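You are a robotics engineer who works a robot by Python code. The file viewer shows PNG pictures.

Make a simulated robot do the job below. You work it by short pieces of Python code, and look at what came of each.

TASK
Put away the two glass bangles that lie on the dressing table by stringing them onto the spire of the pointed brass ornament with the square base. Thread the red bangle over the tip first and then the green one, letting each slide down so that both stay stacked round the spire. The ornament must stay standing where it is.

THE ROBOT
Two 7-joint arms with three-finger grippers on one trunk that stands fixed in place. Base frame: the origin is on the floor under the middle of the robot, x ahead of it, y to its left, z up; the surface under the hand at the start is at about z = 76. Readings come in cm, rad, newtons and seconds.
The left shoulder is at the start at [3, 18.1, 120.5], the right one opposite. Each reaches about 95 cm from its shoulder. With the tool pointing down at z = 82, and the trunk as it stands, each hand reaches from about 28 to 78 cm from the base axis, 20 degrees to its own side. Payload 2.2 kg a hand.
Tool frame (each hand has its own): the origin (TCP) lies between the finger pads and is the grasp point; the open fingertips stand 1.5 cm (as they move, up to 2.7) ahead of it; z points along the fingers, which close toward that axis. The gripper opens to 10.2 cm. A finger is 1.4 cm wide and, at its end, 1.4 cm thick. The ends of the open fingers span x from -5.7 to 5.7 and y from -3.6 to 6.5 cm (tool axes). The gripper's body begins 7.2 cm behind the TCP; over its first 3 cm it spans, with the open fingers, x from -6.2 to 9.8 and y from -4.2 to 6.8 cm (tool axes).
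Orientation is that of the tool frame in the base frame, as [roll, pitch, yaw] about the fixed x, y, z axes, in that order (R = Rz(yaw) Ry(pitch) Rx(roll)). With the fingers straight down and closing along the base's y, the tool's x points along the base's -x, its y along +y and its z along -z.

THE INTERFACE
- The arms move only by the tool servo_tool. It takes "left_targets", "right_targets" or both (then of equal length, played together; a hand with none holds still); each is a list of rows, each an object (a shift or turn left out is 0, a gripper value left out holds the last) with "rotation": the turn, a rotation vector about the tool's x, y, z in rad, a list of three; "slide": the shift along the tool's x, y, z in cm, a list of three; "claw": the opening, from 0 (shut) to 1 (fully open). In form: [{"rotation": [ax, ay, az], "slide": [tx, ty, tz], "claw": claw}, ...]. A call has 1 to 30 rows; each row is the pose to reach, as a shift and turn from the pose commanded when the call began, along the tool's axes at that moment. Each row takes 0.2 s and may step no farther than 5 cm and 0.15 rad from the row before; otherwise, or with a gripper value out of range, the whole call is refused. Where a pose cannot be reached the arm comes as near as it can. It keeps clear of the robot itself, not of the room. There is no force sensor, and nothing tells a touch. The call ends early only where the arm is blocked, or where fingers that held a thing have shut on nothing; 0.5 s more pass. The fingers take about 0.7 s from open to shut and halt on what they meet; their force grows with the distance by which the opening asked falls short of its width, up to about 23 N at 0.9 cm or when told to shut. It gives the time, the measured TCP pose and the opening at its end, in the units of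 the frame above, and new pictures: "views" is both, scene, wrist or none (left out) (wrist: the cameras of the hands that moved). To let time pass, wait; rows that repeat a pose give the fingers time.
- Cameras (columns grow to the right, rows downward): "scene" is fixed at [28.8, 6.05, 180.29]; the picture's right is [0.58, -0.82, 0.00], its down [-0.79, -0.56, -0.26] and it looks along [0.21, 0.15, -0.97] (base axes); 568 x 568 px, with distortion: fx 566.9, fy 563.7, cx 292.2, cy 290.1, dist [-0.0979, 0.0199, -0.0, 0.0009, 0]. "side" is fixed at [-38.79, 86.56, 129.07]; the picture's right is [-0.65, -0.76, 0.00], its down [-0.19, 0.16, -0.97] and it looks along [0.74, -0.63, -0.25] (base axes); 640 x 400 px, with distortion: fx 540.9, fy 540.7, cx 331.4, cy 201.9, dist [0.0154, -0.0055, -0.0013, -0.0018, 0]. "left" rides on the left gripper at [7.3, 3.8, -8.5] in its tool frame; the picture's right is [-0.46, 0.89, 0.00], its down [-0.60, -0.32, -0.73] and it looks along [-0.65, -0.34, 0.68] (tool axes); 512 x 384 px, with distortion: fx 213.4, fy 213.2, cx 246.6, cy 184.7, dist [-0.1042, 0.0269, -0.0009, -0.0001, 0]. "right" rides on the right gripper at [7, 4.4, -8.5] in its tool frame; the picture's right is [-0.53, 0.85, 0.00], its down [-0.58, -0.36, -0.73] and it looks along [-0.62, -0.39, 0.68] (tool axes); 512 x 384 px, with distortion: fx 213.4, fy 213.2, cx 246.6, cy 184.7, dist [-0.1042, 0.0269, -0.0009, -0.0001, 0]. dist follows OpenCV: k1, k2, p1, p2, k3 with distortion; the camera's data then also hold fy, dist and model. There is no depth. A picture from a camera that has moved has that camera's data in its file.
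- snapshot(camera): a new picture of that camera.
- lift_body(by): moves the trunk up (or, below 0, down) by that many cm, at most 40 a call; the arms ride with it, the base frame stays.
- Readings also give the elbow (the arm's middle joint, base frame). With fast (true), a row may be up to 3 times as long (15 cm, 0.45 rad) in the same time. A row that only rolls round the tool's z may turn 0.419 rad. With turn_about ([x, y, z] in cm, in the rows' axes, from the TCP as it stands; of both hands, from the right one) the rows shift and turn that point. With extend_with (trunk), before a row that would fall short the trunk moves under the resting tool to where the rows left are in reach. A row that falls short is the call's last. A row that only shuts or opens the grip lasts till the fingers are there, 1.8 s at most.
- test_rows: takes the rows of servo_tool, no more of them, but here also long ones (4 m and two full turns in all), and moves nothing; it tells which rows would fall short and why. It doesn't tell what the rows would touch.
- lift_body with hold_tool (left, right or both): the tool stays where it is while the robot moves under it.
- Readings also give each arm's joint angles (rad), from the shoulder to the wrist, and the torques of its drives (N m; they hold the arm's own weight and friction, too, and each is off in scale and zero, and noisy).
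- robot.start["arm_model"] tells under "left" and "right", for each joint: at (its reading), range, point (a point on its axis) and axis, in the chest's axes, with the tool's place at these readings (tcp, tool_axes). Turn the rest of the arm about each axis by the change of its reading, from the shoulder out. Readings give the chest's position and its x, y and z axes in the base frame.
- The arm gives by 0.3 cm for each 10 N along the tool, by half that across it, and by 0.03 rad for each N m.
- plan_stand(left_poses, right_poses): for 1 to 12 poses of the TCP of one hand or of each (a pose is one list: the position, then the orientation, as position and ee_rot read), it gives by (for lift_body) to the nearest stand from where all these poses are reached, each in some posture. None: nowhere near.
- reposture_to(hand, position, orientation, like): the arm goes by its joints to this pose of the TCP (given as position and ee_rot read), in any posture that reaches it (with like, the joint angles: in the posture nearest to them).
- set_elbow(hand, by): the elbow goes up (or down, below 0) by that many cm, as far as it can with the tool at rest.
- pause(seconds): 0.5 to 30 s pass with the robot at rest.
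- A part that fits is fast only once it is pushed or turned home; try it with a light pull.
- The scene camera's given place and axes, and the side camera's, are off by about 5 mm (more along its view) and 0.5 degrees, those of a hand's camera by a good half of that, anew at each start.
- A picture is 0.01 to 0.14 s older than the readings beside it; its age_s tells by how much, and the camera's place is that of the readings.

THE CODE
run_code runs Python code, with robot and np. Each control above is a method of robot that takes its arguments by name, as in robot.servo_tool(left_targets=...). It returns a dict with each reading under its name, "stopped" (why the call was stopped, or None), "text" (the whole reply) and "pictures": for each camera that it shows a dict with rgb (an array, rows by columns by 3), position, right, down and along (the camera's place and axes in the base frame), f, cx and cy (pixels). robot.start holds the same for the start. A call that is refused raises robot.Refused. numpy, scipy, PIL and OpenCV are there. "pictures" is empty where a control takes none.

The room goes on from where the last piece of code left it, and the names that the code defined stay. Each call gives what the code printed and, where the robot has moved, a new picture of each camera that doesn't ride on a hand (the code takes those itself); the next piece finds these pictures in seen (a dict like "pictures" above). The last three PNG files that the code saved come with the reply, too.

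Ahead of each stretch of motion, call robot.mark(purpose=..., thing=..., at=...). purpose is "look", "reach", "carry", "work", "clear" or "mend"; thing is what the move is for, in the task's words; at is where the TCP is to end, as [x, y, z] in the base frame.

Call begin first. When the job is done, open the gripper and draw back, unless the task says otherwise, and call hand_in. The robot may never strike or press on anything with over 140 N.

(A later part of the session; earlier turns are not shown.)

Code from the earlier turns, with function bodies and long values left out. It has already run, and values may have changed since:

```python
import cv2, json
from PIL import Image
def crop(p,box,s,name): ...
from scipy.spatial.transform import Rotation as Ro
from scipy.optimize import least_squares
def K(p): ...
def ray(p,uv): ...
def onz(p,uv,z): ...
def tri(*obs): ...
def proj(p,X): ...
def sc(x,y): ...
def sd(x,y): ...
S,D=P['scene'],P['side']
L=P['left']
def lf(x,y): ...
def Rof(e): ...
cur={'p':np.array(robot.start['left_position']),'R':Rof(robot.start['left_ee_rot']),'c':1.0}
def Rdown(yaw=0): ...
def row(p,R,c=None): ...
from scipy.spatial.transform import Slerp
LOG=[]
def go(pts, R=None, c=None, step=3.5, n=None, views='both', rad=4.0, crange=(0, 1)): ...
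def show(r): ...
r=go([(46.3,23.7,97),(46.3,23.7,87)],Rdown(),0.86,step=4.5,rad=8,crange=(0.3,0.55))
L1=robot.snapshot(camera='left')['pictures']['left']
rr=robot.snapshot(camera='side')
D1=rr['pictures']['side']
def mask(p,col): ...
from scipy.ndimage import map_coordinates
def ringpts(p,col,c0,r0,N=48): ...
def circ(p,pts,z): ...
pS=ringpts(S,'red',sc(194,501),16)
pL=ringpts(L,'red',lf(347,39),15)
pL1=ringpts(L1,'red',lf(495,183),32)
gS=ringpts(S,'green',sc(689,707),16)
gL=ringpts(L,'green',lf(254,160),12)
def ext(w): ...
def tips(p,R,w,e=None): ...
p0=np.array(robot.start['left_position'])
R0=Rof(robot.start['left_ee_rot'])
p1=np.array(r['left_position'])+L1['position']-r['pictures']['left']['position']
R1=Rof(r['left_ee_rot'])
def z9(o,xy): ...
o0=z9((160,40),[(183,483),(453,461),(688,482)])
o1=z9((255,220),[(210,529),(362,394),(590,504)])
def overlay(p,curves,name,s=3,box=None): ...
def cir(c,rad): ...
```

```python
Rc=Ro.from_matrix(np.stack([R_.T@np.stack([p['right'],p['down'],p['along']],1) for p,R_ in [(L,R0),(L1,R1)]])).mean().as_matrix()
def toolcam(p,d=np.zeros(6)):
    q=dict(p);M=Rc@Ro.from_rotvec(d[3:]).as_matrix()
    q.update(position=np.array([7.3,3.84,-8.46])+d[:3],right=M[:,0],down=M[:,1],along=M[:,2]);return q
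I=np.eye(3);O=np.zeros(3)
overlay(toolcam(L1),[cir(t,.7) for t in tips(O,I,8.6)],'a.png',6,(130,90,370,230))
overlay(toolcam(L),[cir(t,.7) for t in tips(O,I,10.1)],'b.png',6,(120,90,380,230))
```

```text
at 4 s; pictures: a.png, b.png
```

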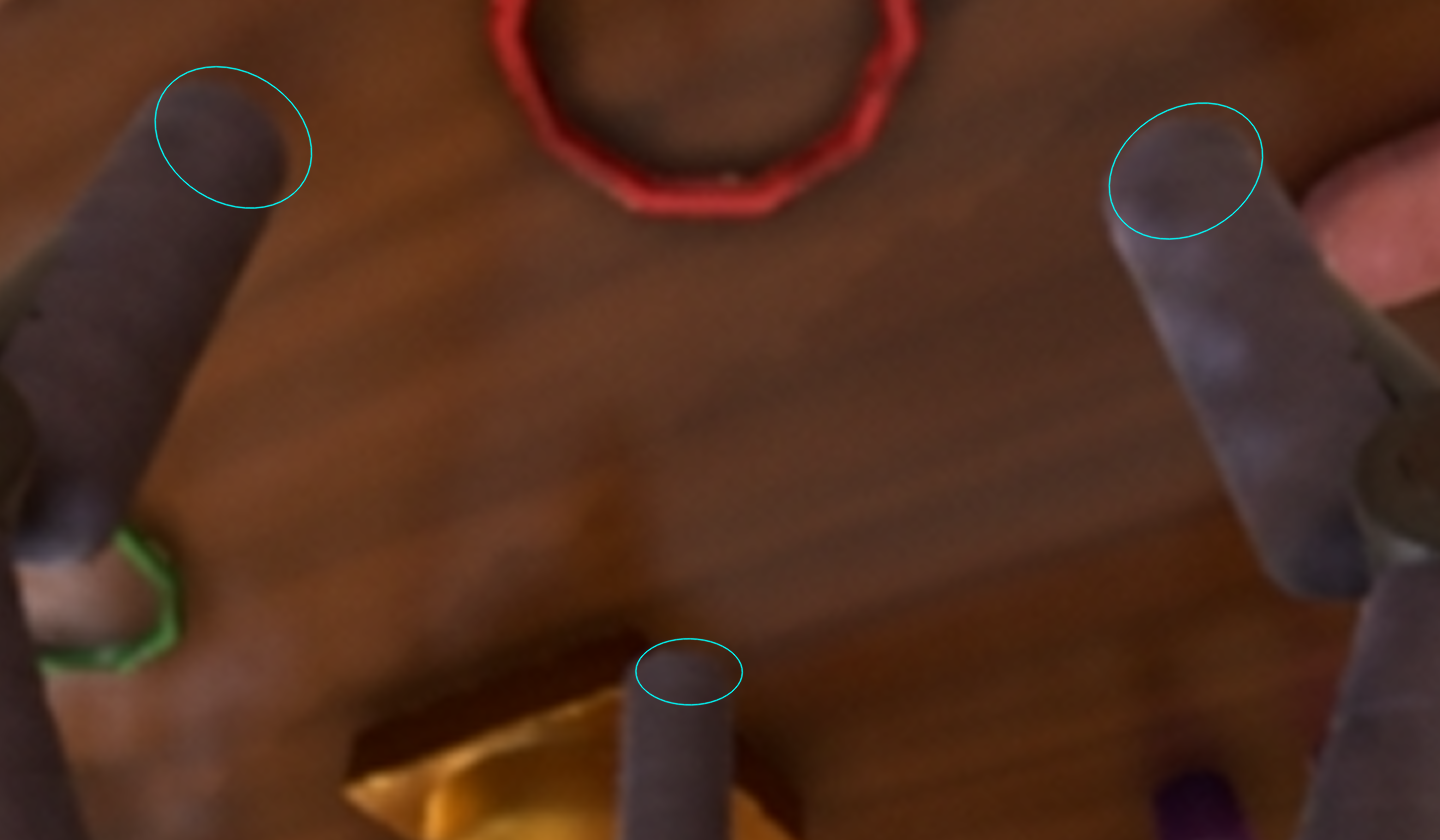

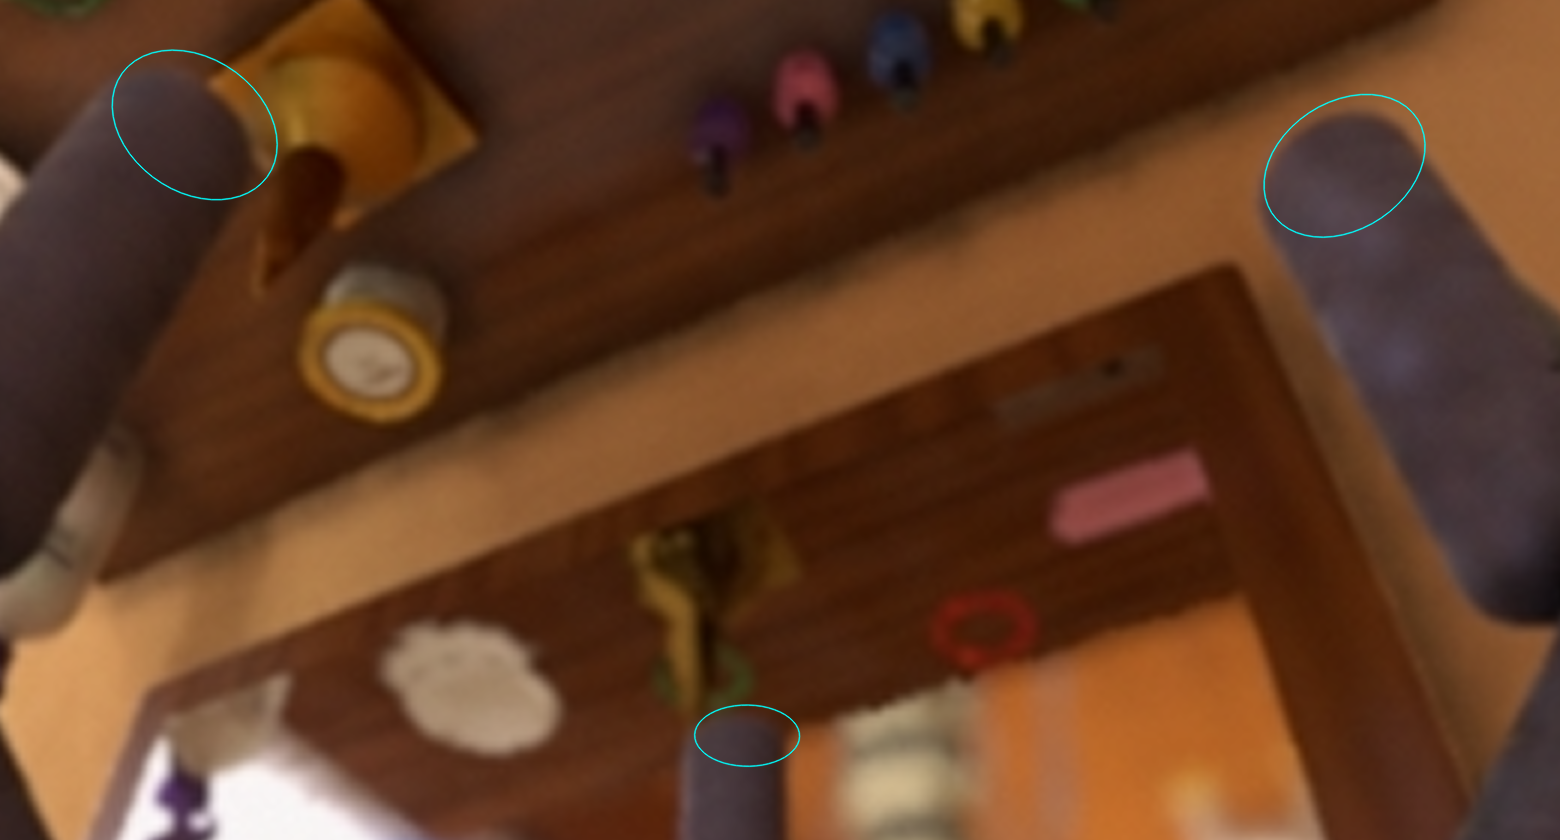

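```python
robot.mark(purpose='reach',thing='red bangle',at=[46.5,23.8,78.4])
r2=go([(46.5,23.8,78.4)],c=0.79,n=7,views='wrist')
L2=robot.snapshot(camera='left')['pictures']['left'];D2=robot.snapshot(camera='side')['pictures']['side']
crop(L2,(130,80,370,240),5,'a.png');crop(D2,(255,255,345,335),10,'b.png')
c0=proj(toolcam(L2),(0,0,2.3))[0]
pL2=ringpts(L2,'red',c0+[0,-6],48)
for z in [2,2.2,2.4,2.6]:print(z,circ(toolcam(L2),pL2,z),circ(toolcam(L1),pL1,z+8.6))
```

```text
stopped None t 5.8
left_position [46.44, 23.63, 78.57]
left_ee_rot [3.139, 0.001, -3.14]
left_grip_width 7.86
left_joint angles [0.262, 0.609, 0.745, 1.456, -0.993, 0.407, 0.674]
left_joint torques [-6.66, -20.22, -12.37, -4.06, 0.17, 0.16, 0.08]
chest position [0.27, 0.11, 120.41]
2 (array([0.153, 0.049, 2.83 ]), np.float64(0.08685706492876917)) (array([-0.106,  0.011,  2.897]), np.float64(0.05676651973900219))
2.2 (array([ 0.017, -0.024,  2.884]), np.float64(0.08853026237569533)) (array([-0.184, -0.03 ,  2.927]), np.float64(0.05736297715363987))
2.4 (array([-0.12 , -0.096,  2.938]), np.float64(0.09020364077995487)) (array([-0.262, -0.07 ,  2.958]), np.float64(0.05795944995482334))
2.6 (array([-0.256, -0.169,  2.992]), np.float64(0.09187718743163834)) (array([-0.339, -0.11 ,  2.988]), np.float64(0.058555938054615474))
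at 6 s; pictures: scene, side, a.png, b.png
```

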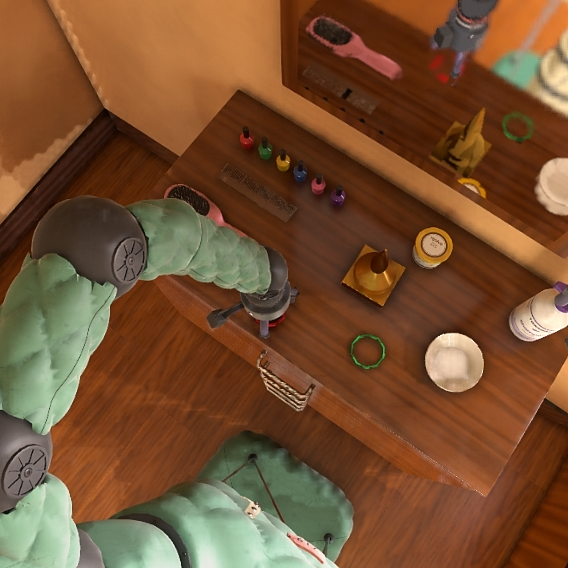

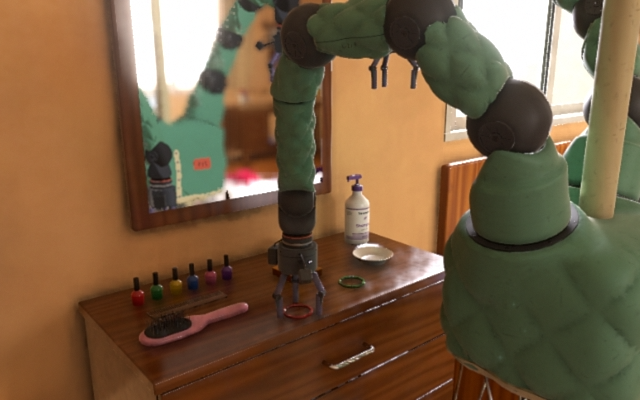

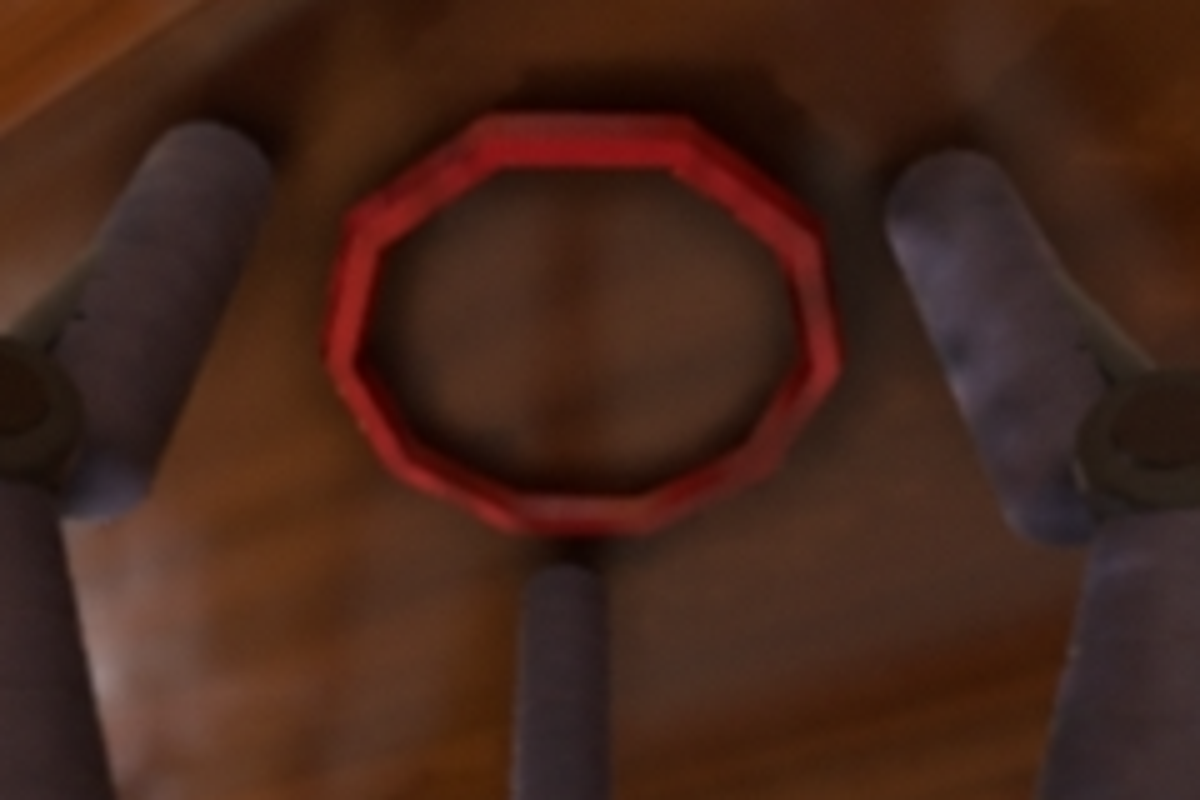

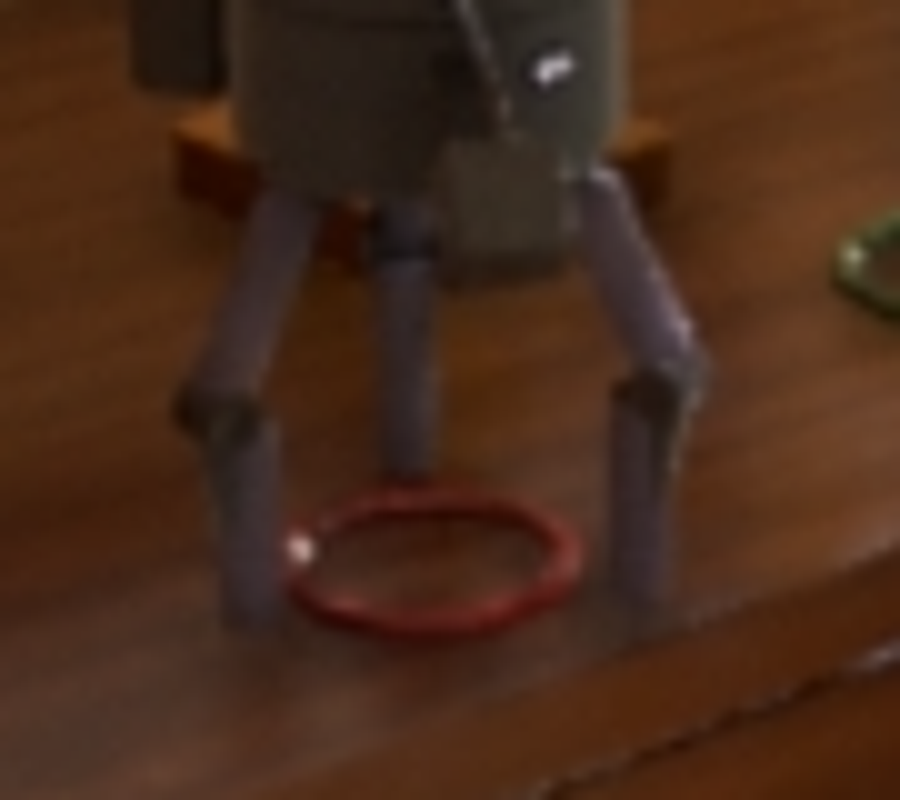

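```python
def grip(p,c):
    c0=cur['c'];p=np.array(p,float)
    rows=[row(p,cur['R'],c0+(c-c0)*u) for u in (0.4,0.75,1)]
    r=robot.servo_tool(left_targets=rows,views='wrist');cur.update(p=p,c=c);show(r);return r
robot.mark(purpose='reach',thing='red bangle',at=[46.55,23.85,78.22])
r3=grip((46.55,23.85,78.22),0.575)
L3=robot.snapshot(camera='left')['pictures']['left'];D3=robot.snapshot(camera='side')['pictures']['side']
crop(L3,(130,80,370,240),5,'a.png');crop(D3,(255,255,345,335),10,'b.png')
pL3=ringpts(L3,'red',c0+[0,-6],48)
for z in [2,2.2,2.4]:print(z,circ(toolcam(L3),pL3,z))
# ornament, with cameras corrected
def shifted(p,du,dv):
    q=dict(p);q['cx']=p['cx']+du;q['cy']=p['cy']+dv;return q
RED=np.array([46.55,23.85,76.2])
dS=np.array(proj(S,np.r_[circ(S,pS,76.2)[0][:2],76.2])[0]-proj(S,RED)[0]);Sc=shifted(S,*dS)
dD=z9((255,220),(387,819))-proj(D,RED)[0];Dc=shifted(D,*dD);print(dS,dD)
print('green',circ(Sc,gS,76.2),tri((Sc,sc(689,707)),(Dc,sd(582,520))))
print('tip',tri((Sc,sc(779,198)),(Dc,sd(249,114))),tri((Sc,sc(779,198)),(Dc,sd(249,114)),(L,(163.3,138.7))))
nr=tri((Sc,sc(765,479)),(Dc,sd(402,440)),(L1,(170+122/7-.5,170+360/7-.5)));fl=tri((Sc,sc(678,172)),(Dc,sd(106,440)),(L1,(170+660/7-.5,170+437/7-.5)))
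print(nr,fl,(nr[0]+fl[0])/2)
```

```text
stopped None t 7.5
left_position [46.64, 23.73, 78.52]
left_ee_rot [3.14, -0.001, -3.138]
left_grip_width 6.32
left_joint angles [0.264, 0.618, 0.737, 1.452, -0.984, 0.408, 0.663]
left_joint torques [-6.26, -18.28, -12.15, -4.26, 0.14, -0.11, -0.04]
chest position [0.22, 0.1, 120.41]
2 (array([ 0.17 , -0.022,  2.825]), np.float64(0.07183001298878118))
2.2 (array([ 0.034, -0.096,  2.879]), np.float64(0.073208934550265))
2.4 (array([-0.103, -0.17 ,  2.933]), np.float64(0.07458825417451312))
[-1.458  4.958] [ 0.146 -6.482]
green (array([50.78 ,  4.285,  2.969]), np.float64(0.036774423111345565)) (array([50.885,  4.251, 75.949]), [np.float64(0.058692498938035895), np.float64(0.05869249893803066)])
tip (array([63.526, 11.42 , 91.6  ]), [np.float64(0.0694412172974463), np.float64(0.06944121729745482)]) (array([63.554, 11.351, 91.673]), [np.float64(0.1152732122202564), np.float64(0.11326596926016289), np.float64(0.15789200047917878)])
(array([59.377,  6.671, 77.448]), [np.float64(0.029411476010960107), np.float64(0.08367083384603152), np.float64(0.10610358373818503)]) (array([67.704, 15.975, 77.417]), [np.float64(0.13795527269678856), np.float64(0.1272943210891218), np.float64(0.16107355096676512)]) [63.54  11.323 77.433]
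at 8 s; pictures: scene, side, a.png, b.png
```

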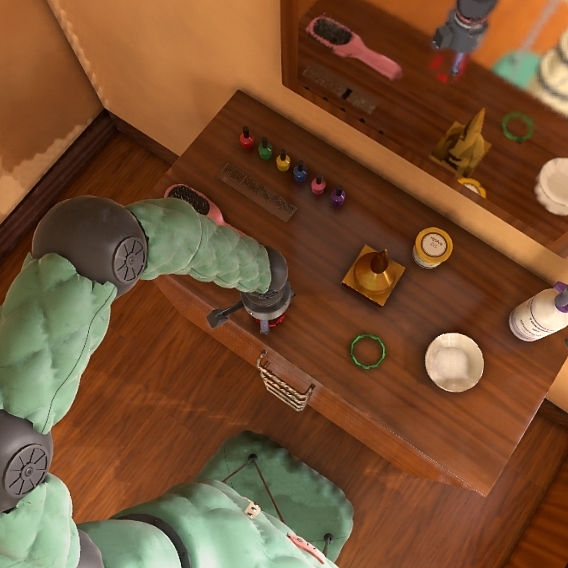

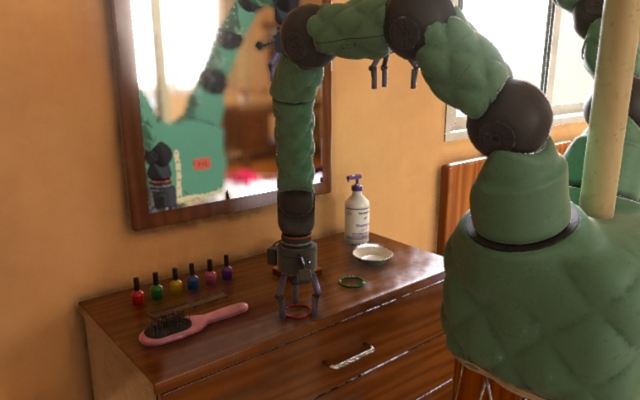

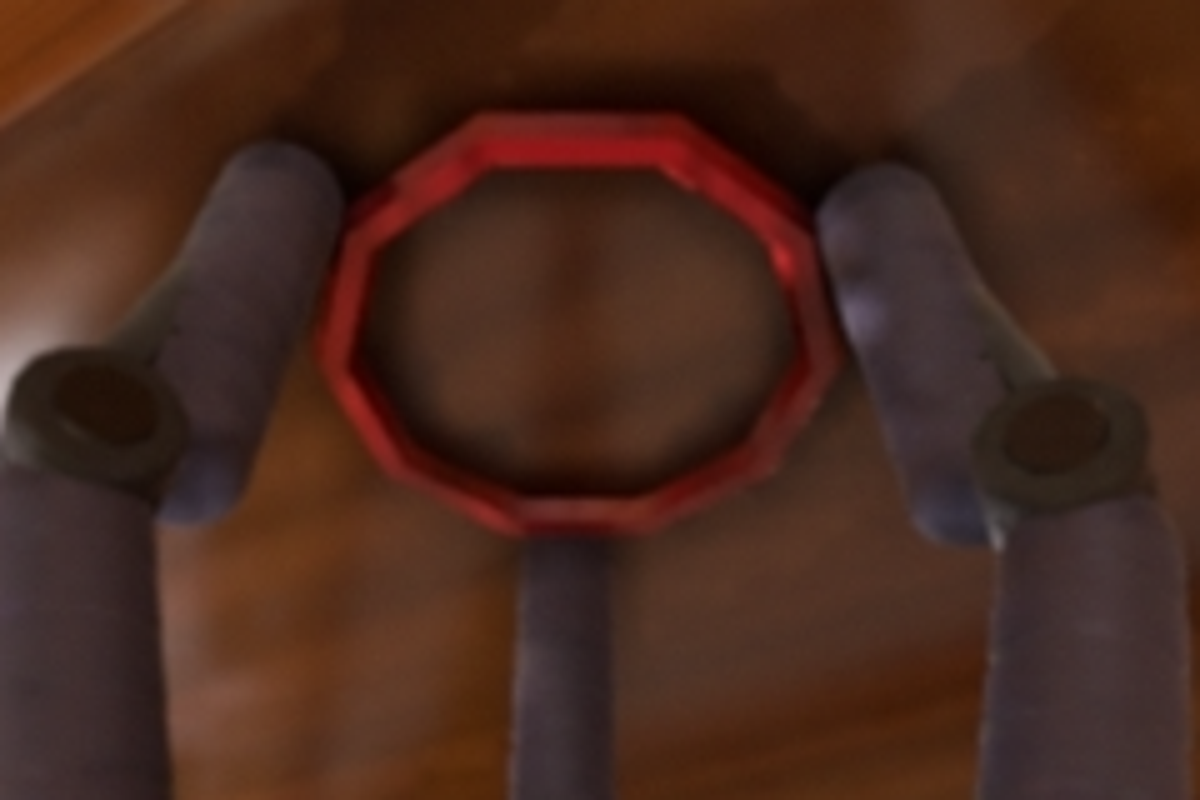

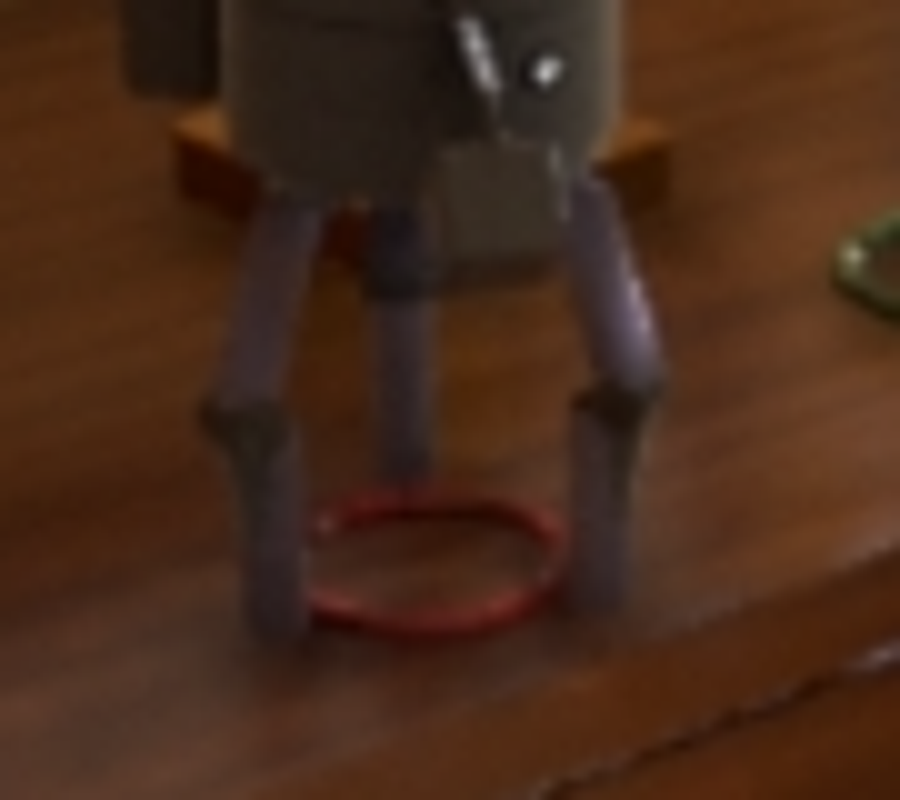

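```python
def ring3d(p,col,rad=2.92):
    pts=ringpts(p,col,c0+[0,-6],48);tc=toolcam(p);rs=[ray(tc,u) for u in pts]
    def res(q):
        n=np.array([q[3],q[4],1]);n/=np.linalg.norm(n)
        return [np.linalg.norm(o+d*((q[:3]-o)@n)/(d@n)-q[:3])-rad for o,d in rs]
    f=least_squares(res,[0,0,2.3,0,0],loss='soft_l1',f_scale=.1);return f.x,np.std(f.fun)
ref=ring3d(L3,'red');print(ref)
robot.mark(purpose='carry',thing='red bangle',at=[63.5,11.35,96.3])
r4=go([(46.55,23.85,81)],n=4,views='wrist')
now=ring3d(r4['pictures']['left'],'red');print(now)
if np.linalg.norm(now[0][:3]-ref[0][:3])<0.2 and now[1]<0.15:
    r5=go([(47.5,23.2,97.5),(57,16.1,97.5),(63.5,11.35,96.3)],step=3.2,rad=8,views='wrist')
L5=robot.snapshot(camera='left')['pictures']['left'];D5=robot.snapshot(camera='side')['pictures']['side']
print(ring3d(L5,'red'))
crop(L5,(130,20,370,240),4,'a.png');crop(D5,(245,150,355,290),7,'b.png')
```

```text
(array([-0.093, -0.134,  2.378,  0.005, -0.03 ]), np.float64(0.07158644437836398))
stopped None t 8.8
left_position [46.7, 23.64, 81.13]
left_ee_rot [3.14, -0.001, -3.138]
left_grip_width 6.46
left_joint angles [0.244, 0.56, 0.712, 1.511, -0.93, 0.428, 0.625]
left_joint torques [-6.79, -18.7, -13.49, -3.74, 0.36, 0.28, 0.06]
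chest position [0.26, 0.11, 120.41]
(array([-0.102, -0.168,  2.515, -0.034, -0.016]), np.float64(0.08276852565794765))
stopped stopped in row 1 (left hand): the held thing left the tool; the commanded pose is now the measured one t 9.7
left_position [46.69, 23.71, 81.38]
left_ee_rot [-3.14, 0.0, -3.139]
left_grip_width 5.62
left_joint angles [0.244, 0.559, 0.707, 1.517, -0.922, 0.429, 0.618]
left_joint torques [-6.79, -20.05, -13.59, -3.95, 0.34, 0.25, 0.0]
chest position [0.26, 0.11, 120.41]
(array([ 0.897,  0.088,  3.689, -1.414,  0.162]), np.float64(0.7989375719494117))
at 10 s; pictures: scene, side, a.png, b.png
```

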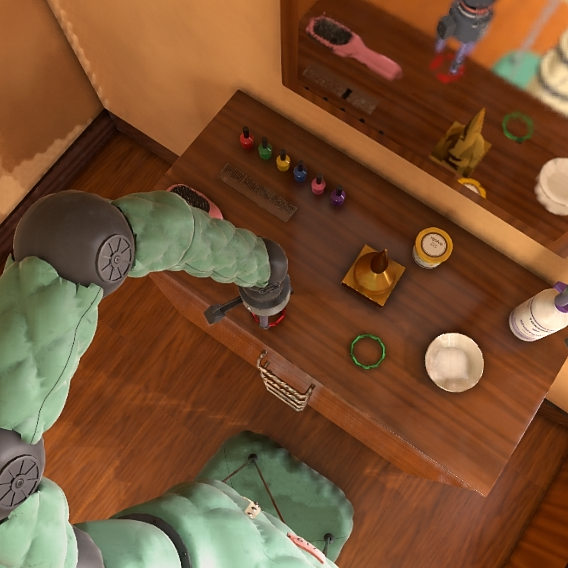

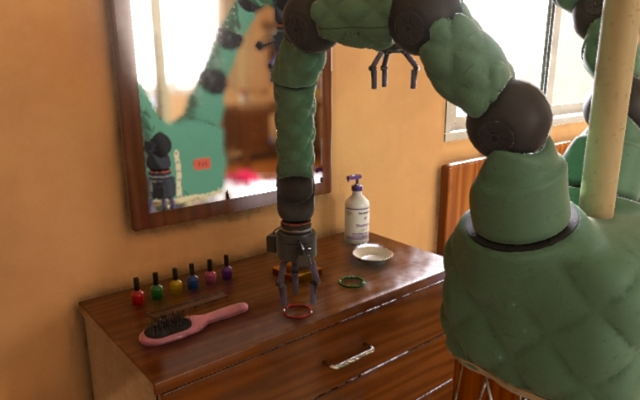

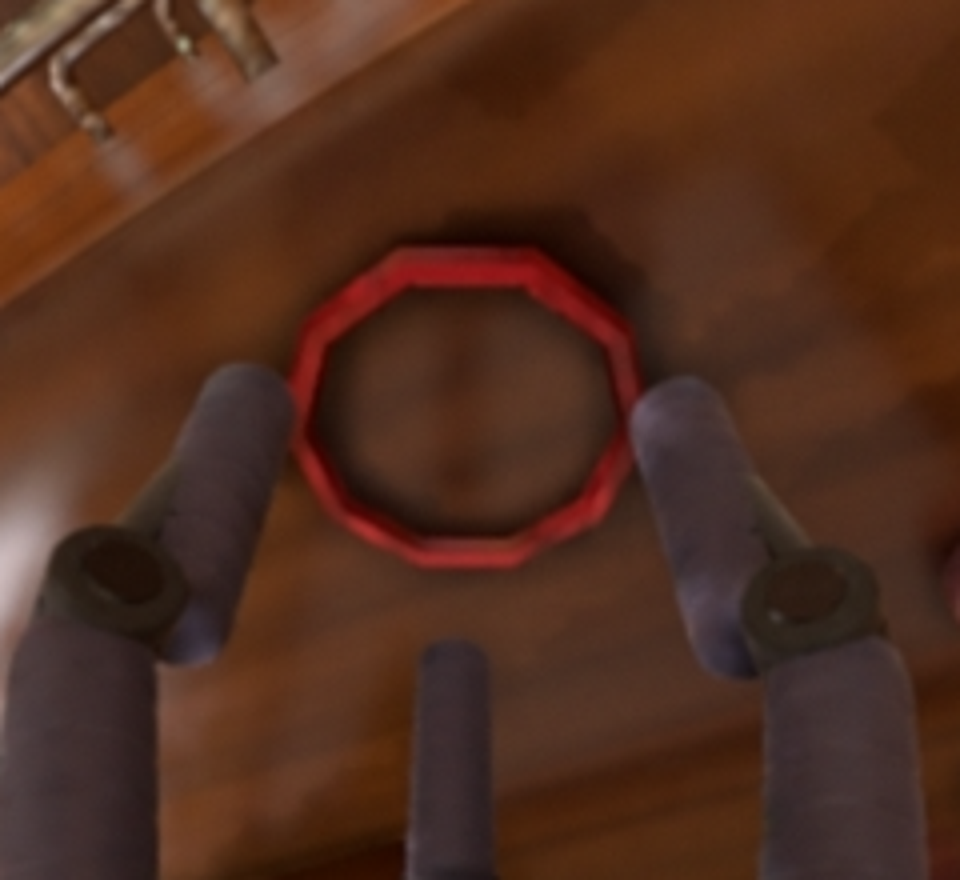

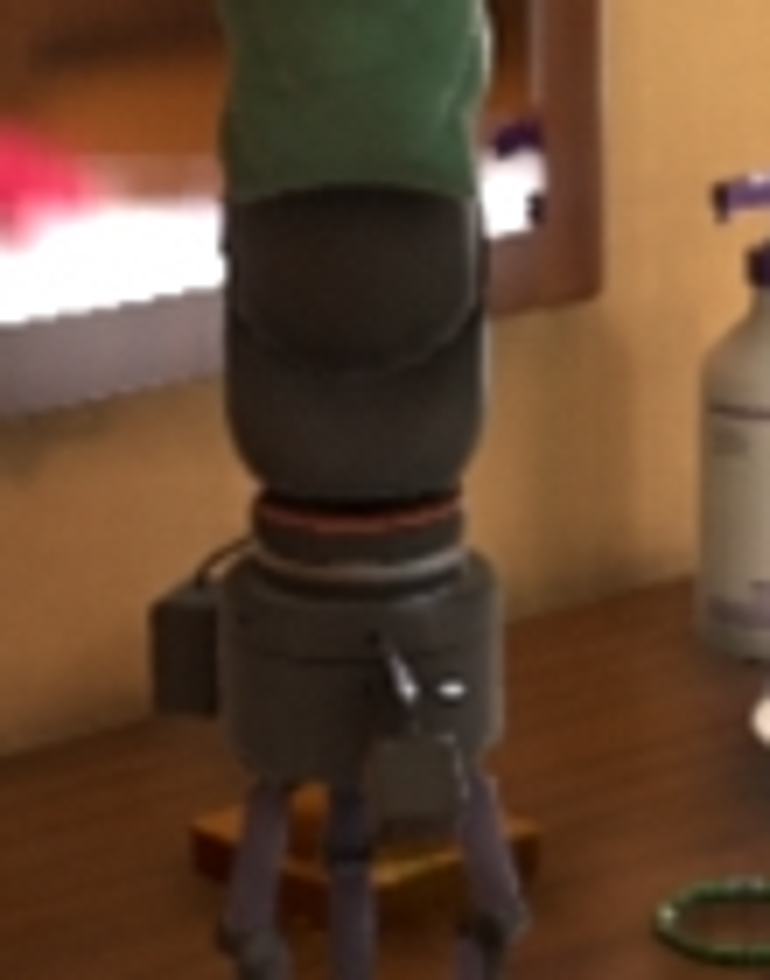

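```python
L4=r4['pictures']['left']
def gam(p,g=0.55): return (255*(np.array(p['rgb'])/255.)**g).astype(np.uint8)
def z(a,box,s): return cv2.resize(a[box[1]:box[3],box[0]:box[2]],None,fx=s,fy=s,interpolation=cv2.INTER_CUBIC)
Image.fromarray(np.vstack([z(gam(p),(160,92,330,205),7) for p in (L3,L4)])).save('a.png')
Image.fromarray(np.vstack([z(gam(p),(268,290,332,326),14) for p in (D2,D3,D5)])).save('b.png')
Image.fromarray(np.vstack([z(gam(p),(150,92,340,205),7) for p in (L2,L5)])).save('c.png')
print(r5['text'])
for p in (L1,L2,r3['pictures']['left'],L3,L4,L5):print(p['position'],p['age_s'])
print(ring3d(r3['pictures']['left'],'red'),ring3d(L2,'red'))
```

```text
time: 9.7
left_position: [46.69, 23.71, 81.38]
left_ee_rot: [-3.14, 0.0, -3.139]
left_grip_width: 5.62
left_joint angles: [0.244, 0.559, 0.707, 1.517, -0.922, 0.429, 0.618]
left_joint torques: [-6.79, -20.05, -13.59, -3.95, 0.34, 0.25, 0.0]
left_elbow: [31.15, 30.92, 134.85]
right_position: [58.06, -15.1, 123.1]
right_ee_rot: [-3.141, -0.002, 3.141]
right_grip_width: 9.94
right_joint angles: [-0.209, 0.4, 0.26, 1.21, -0.351, 1.36, 0.298]
right_joint torques: [-6.86, -16.96, -21.16, -8.14, 0.01, 0.11, 0.32]
right_elbow: [24.19, -24.35, 149.73]
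left joints allow a turn about the tool's z of: [3.84, -2.793]
trunk travel left (down, up): [-28.9, 25.1]
chest position: [0.26, 0.11, 120.41]
chest axes: [[1.0, 0.0, -0.0034], [0.0, 1.0, -0.0004], [0.0034, 0.0004, 1.0]]
stopped in row 1 (left hand): the held thing left the tool; the commanded pose is now the measured one
[38.99 27.67 95.61] 0.024
[39.16 27.6  87.03] 0.025
[39.4  27.78 87.02] 0.05
[39.4  27.78 87.02] 0.05
[39.31 27.67 89.65] 0.028
[39.32 27.57 89.84] 0.043
(array([-0.085, -0.126,  2.367,  0.01 , -0.03 ]), np.float64(0.07306507594378012)) (array([-0.094, -0.056,  2.355,  0.008, -0.031]), np.float64(0.08580249921175438))
at 10 s; pictures: a.png, b.png, c.png
```

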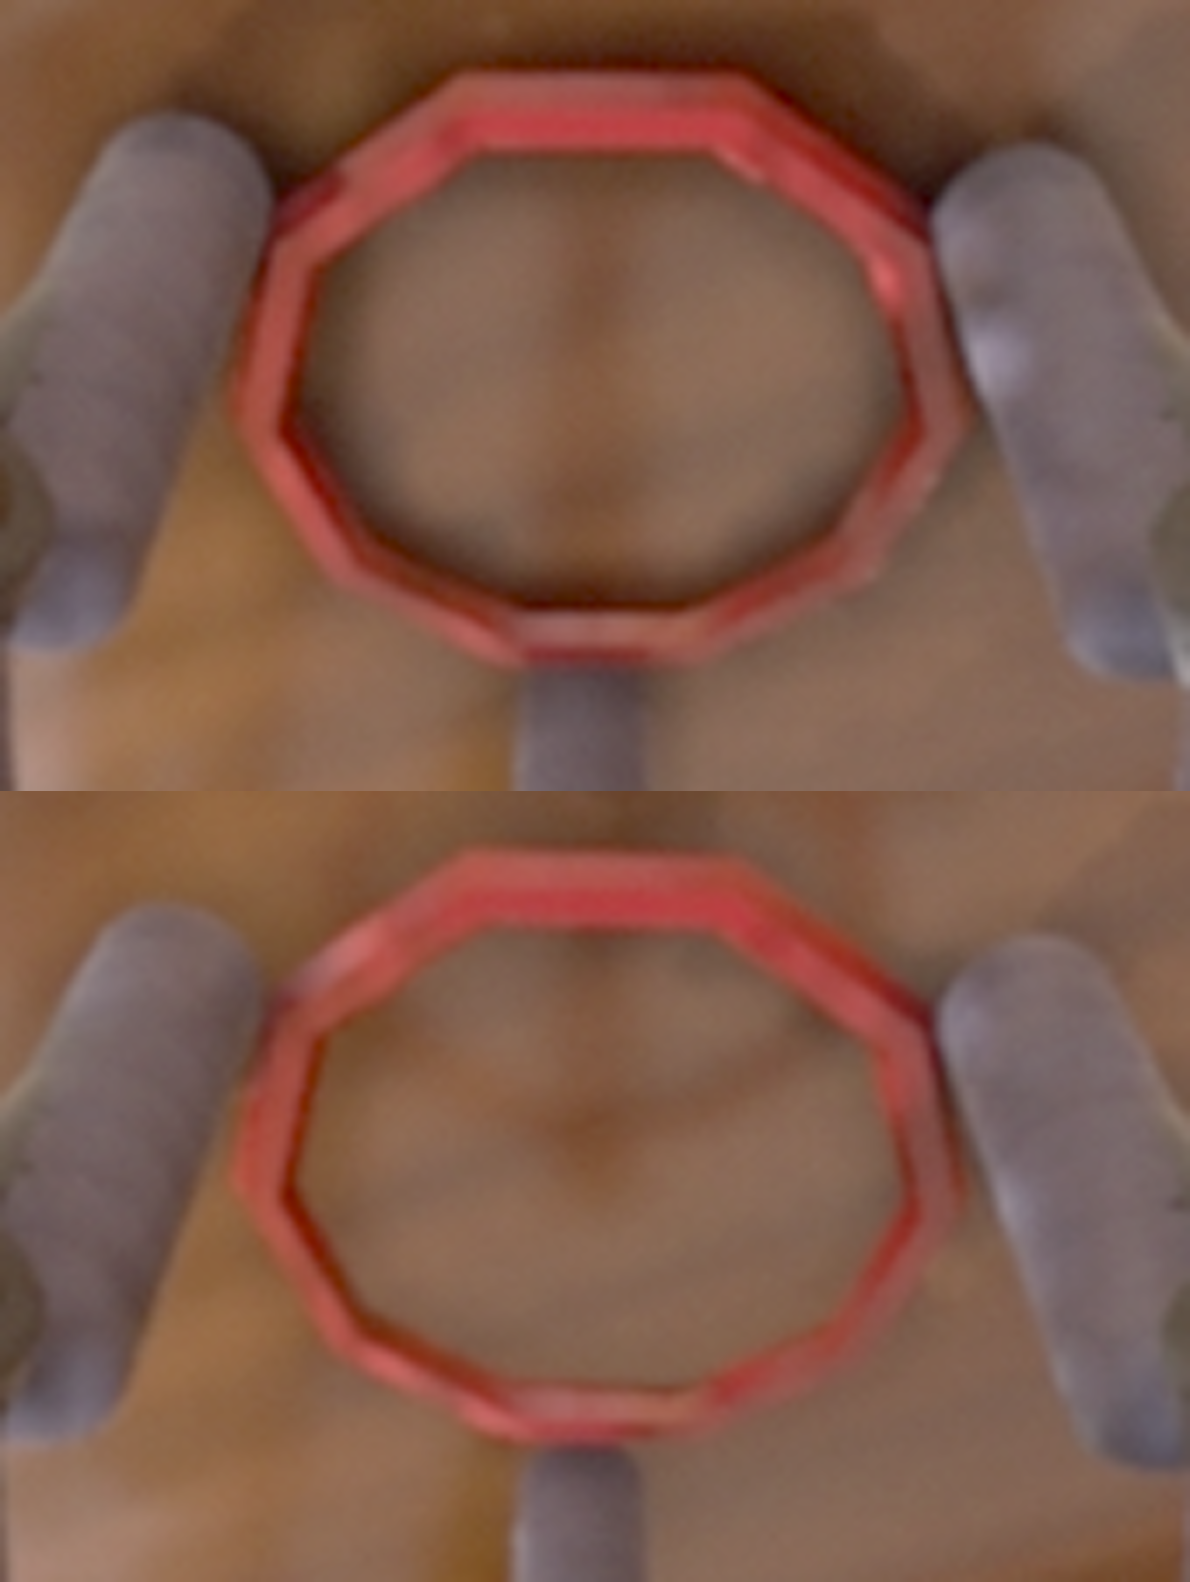

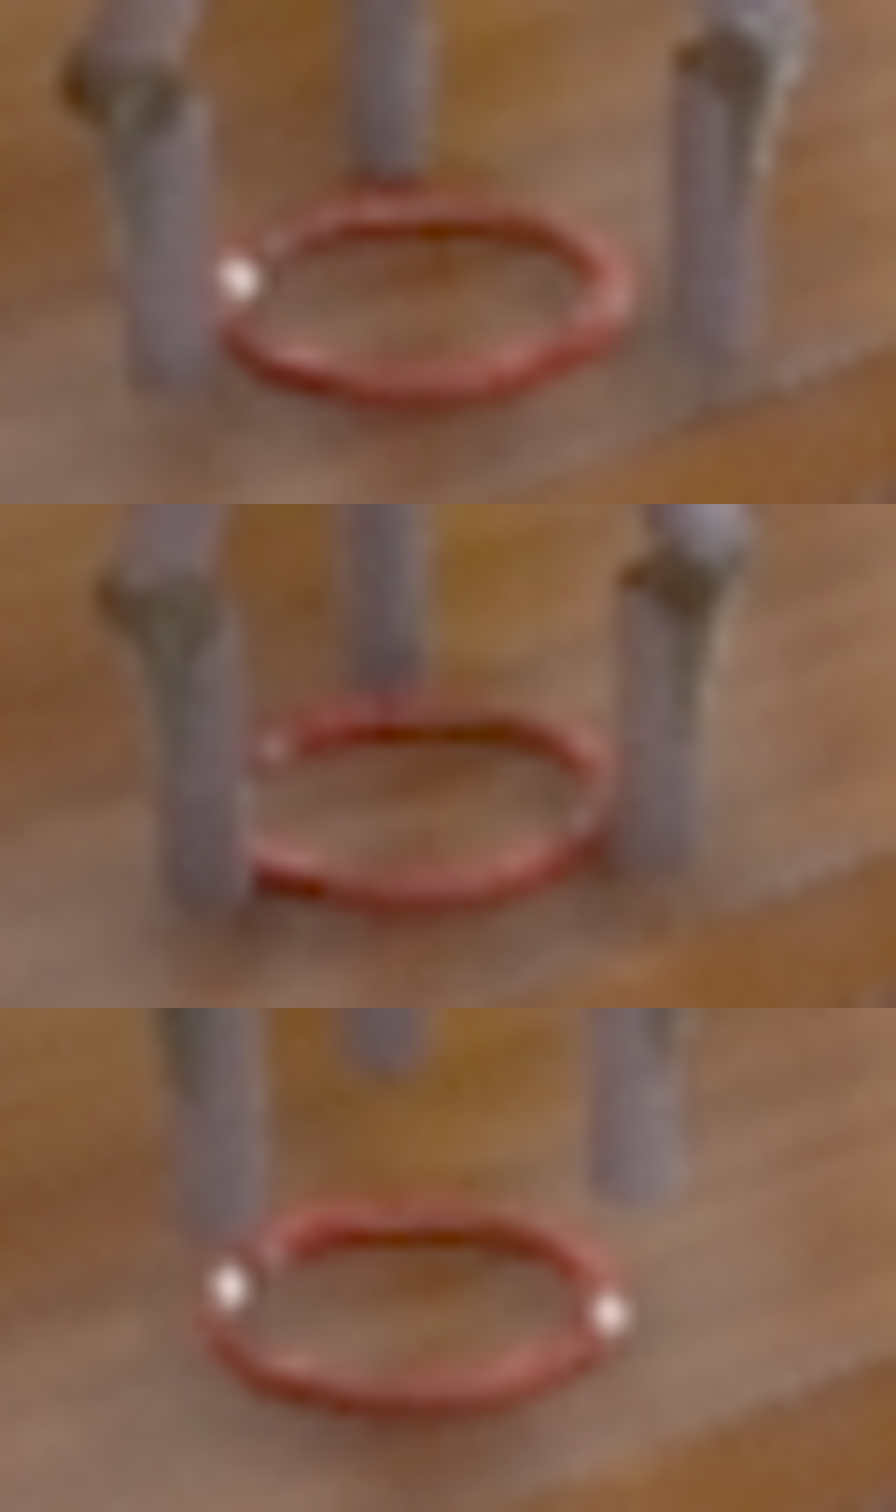

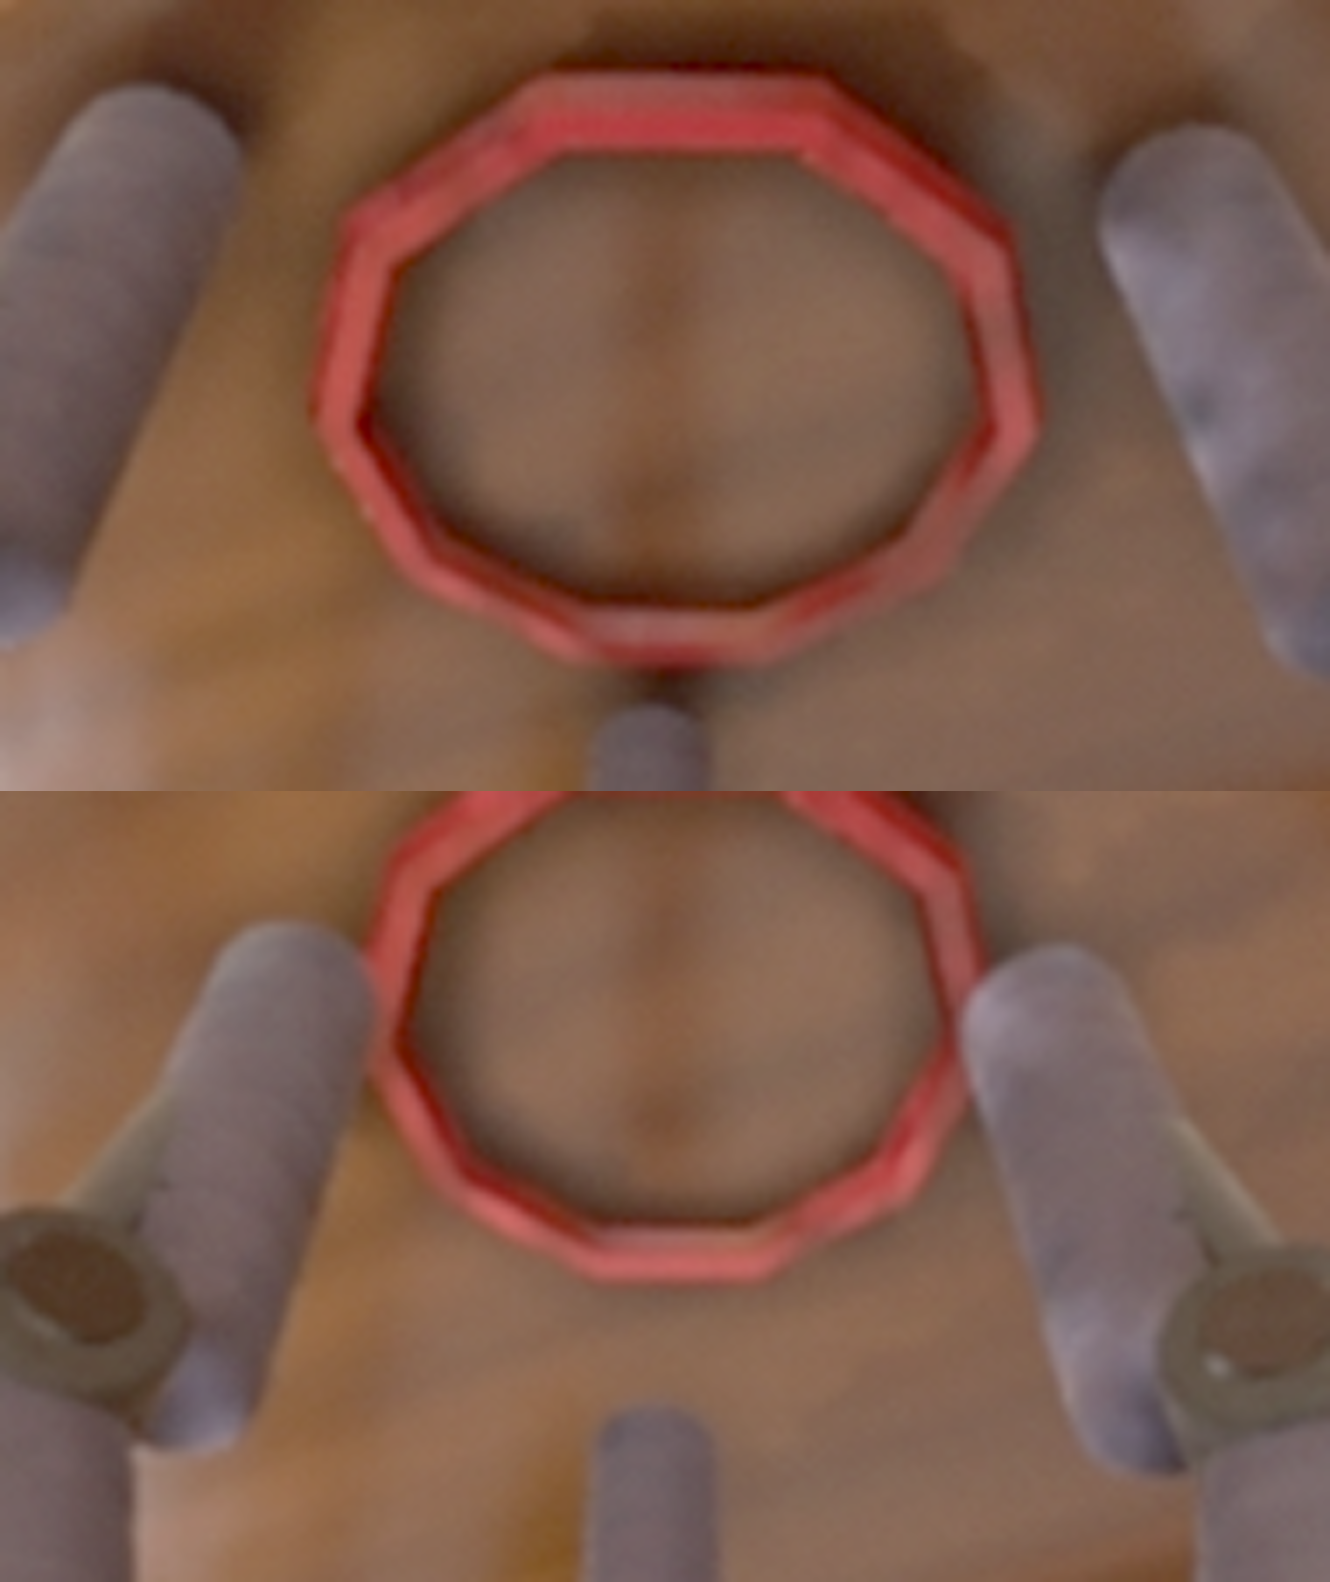

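```python
def fmask(p):
    a=p['rgb'].astype(float);return cv2.GaussianBlur((a[...,2]-0.62*a[...,0]),(0,0),0.6)
def tipedge(p,w,k):
    # outline points of distal finger k, searched along normals of a first guess
    tc=toolcam(p);m=fmask(p);t=tips(O,I,w)[k]
    a=proj(tc,t-[0,0,.3])[0]+[-2,0];b=proj(tc,t-[0,0,2.3])[0]+[-2,0];u=(a-b)/np.linalg.norm(a-b);n=np.array([-u[1],u[0]])
    r0=np.linalg.norm(proj(tc,t+.7*tc['right'])[0]-proj(tc,t)[0]);out=[]
    seeds=[(a+(b-a)*s,sg*n) for s in np.linspace(0,1,8) for sg in (1,-1)]+[(a,np.cos(q)*u+np.sin(q)*n) for q in np.linspace(-1.4,1.4,15)]
    for o,d in seeds:
        rs=np.linspace(0.4*r0,1.7*r0,80);v=map_coordinates(m,[o[1]+rs*d[1],o[0]+rs*d[0]],order=3)
        g=-np.gradient(v);out.append(o+d*rs[np.argmax(g)])
    return np.array(out)
PIC=[(L,10.0),(L1,8.5),(L2,7.86),(L3,6.32),(L4,6.46),(L5,5.62)]
E=[[tipedge(p,w+.2,k) for k in range(3)] for p,w in PIC]
ims=[]
for (p,w),e in zip(PIC,E):
    im=z(gam(p),(120,92,380,235),3)
    for q in np.vstack(e):cv2.circle(im,tuple(np.round((q-[120,92]+.5)*3-.5).astype(int).tolist()),1,(0,255,255),-1)
    ims.append(im)
Image.fromarray(np.vstack([np.hstack(ims[i:i+2]) for i in (0,2,4)])).save('a.png')
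def nrm(uv):
    n=cv2.undistortPointsIter(np.array([uv],float),K(L),np.array(L['dist']),None,None,(3,100,1e-9)).reshape(-1,2);d=np.c_[n,np.ones(len(n))];return d/np.linalg.norm(d,axis=1)[:,None]
EN=[[nrm(x) for x in e] for e in E]
def sdf_min(o,ds,c,rho,f):
    t0=ds@(c-o);ts=t0[:,None]+np.linspace(-3,1,161)[None]
    X=o+ds[:,None]*ts[...,None]-c
    a=np.hypot(X[...,0],X[...,1])-(rho-f);b=X[...,2]+f
    return (np.hypot(np.maximum(a,0),np.maximum(b,0))+np.minimum(np.maximum(a,b),0)-f).min(1)
def res(q):
    M=Rc@Ro.from_rotvec(q[3:6]).as_matrix();o=np.array([7.3,3.84,-8.46])+q[:3];out=[]
    for i in range(6):
        for k,a in enumerate(np.radians([90,210,330])):
            ds=EN[i][k]@M.T
            if k==1 and i in(0,3,4):ds=ds[2:16]
            out+=list(sdf_min(o,ds,np.array([q[8+i]*np.cos(a),q[8+i]*np.sin(a),q[14+i]]),q[6],q[7])/0.04)
    return np.r_[out,q[:3]/.2,q[3:6]/.005,(q[14]-1.52)/.05]
q0=np.r_[np.zeros(6),.7,.3,[w/2+.8 for p,w in PIC],[ext(w+.2) for p,w in PIC]]
F=least_squares(res,q0,loss='cauchy',diff_step=None,x_scale=np.r_[[1]*3,[.05]*3,[1]*14])
print('cam',F.x[:6],'rho,fillet',F.x[6:8],'\nopen',2*(F.x[8:14]-.7),'\next',F.x[14:],np.median(abs(F.fun))*.04)
```

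```text
cam [-7.229 -3.801  9.765  0.     0.    -0.   ] rho,fillet [0.007 0.131] 
open [-1.288 -1.301 -1.308 -1.323 -1.322 -1.329] 
ext [1.52  1.521 1.523 1.526 1.525 1.525] 0.0004048858153696683
at 10 s; pictures: a.png
```

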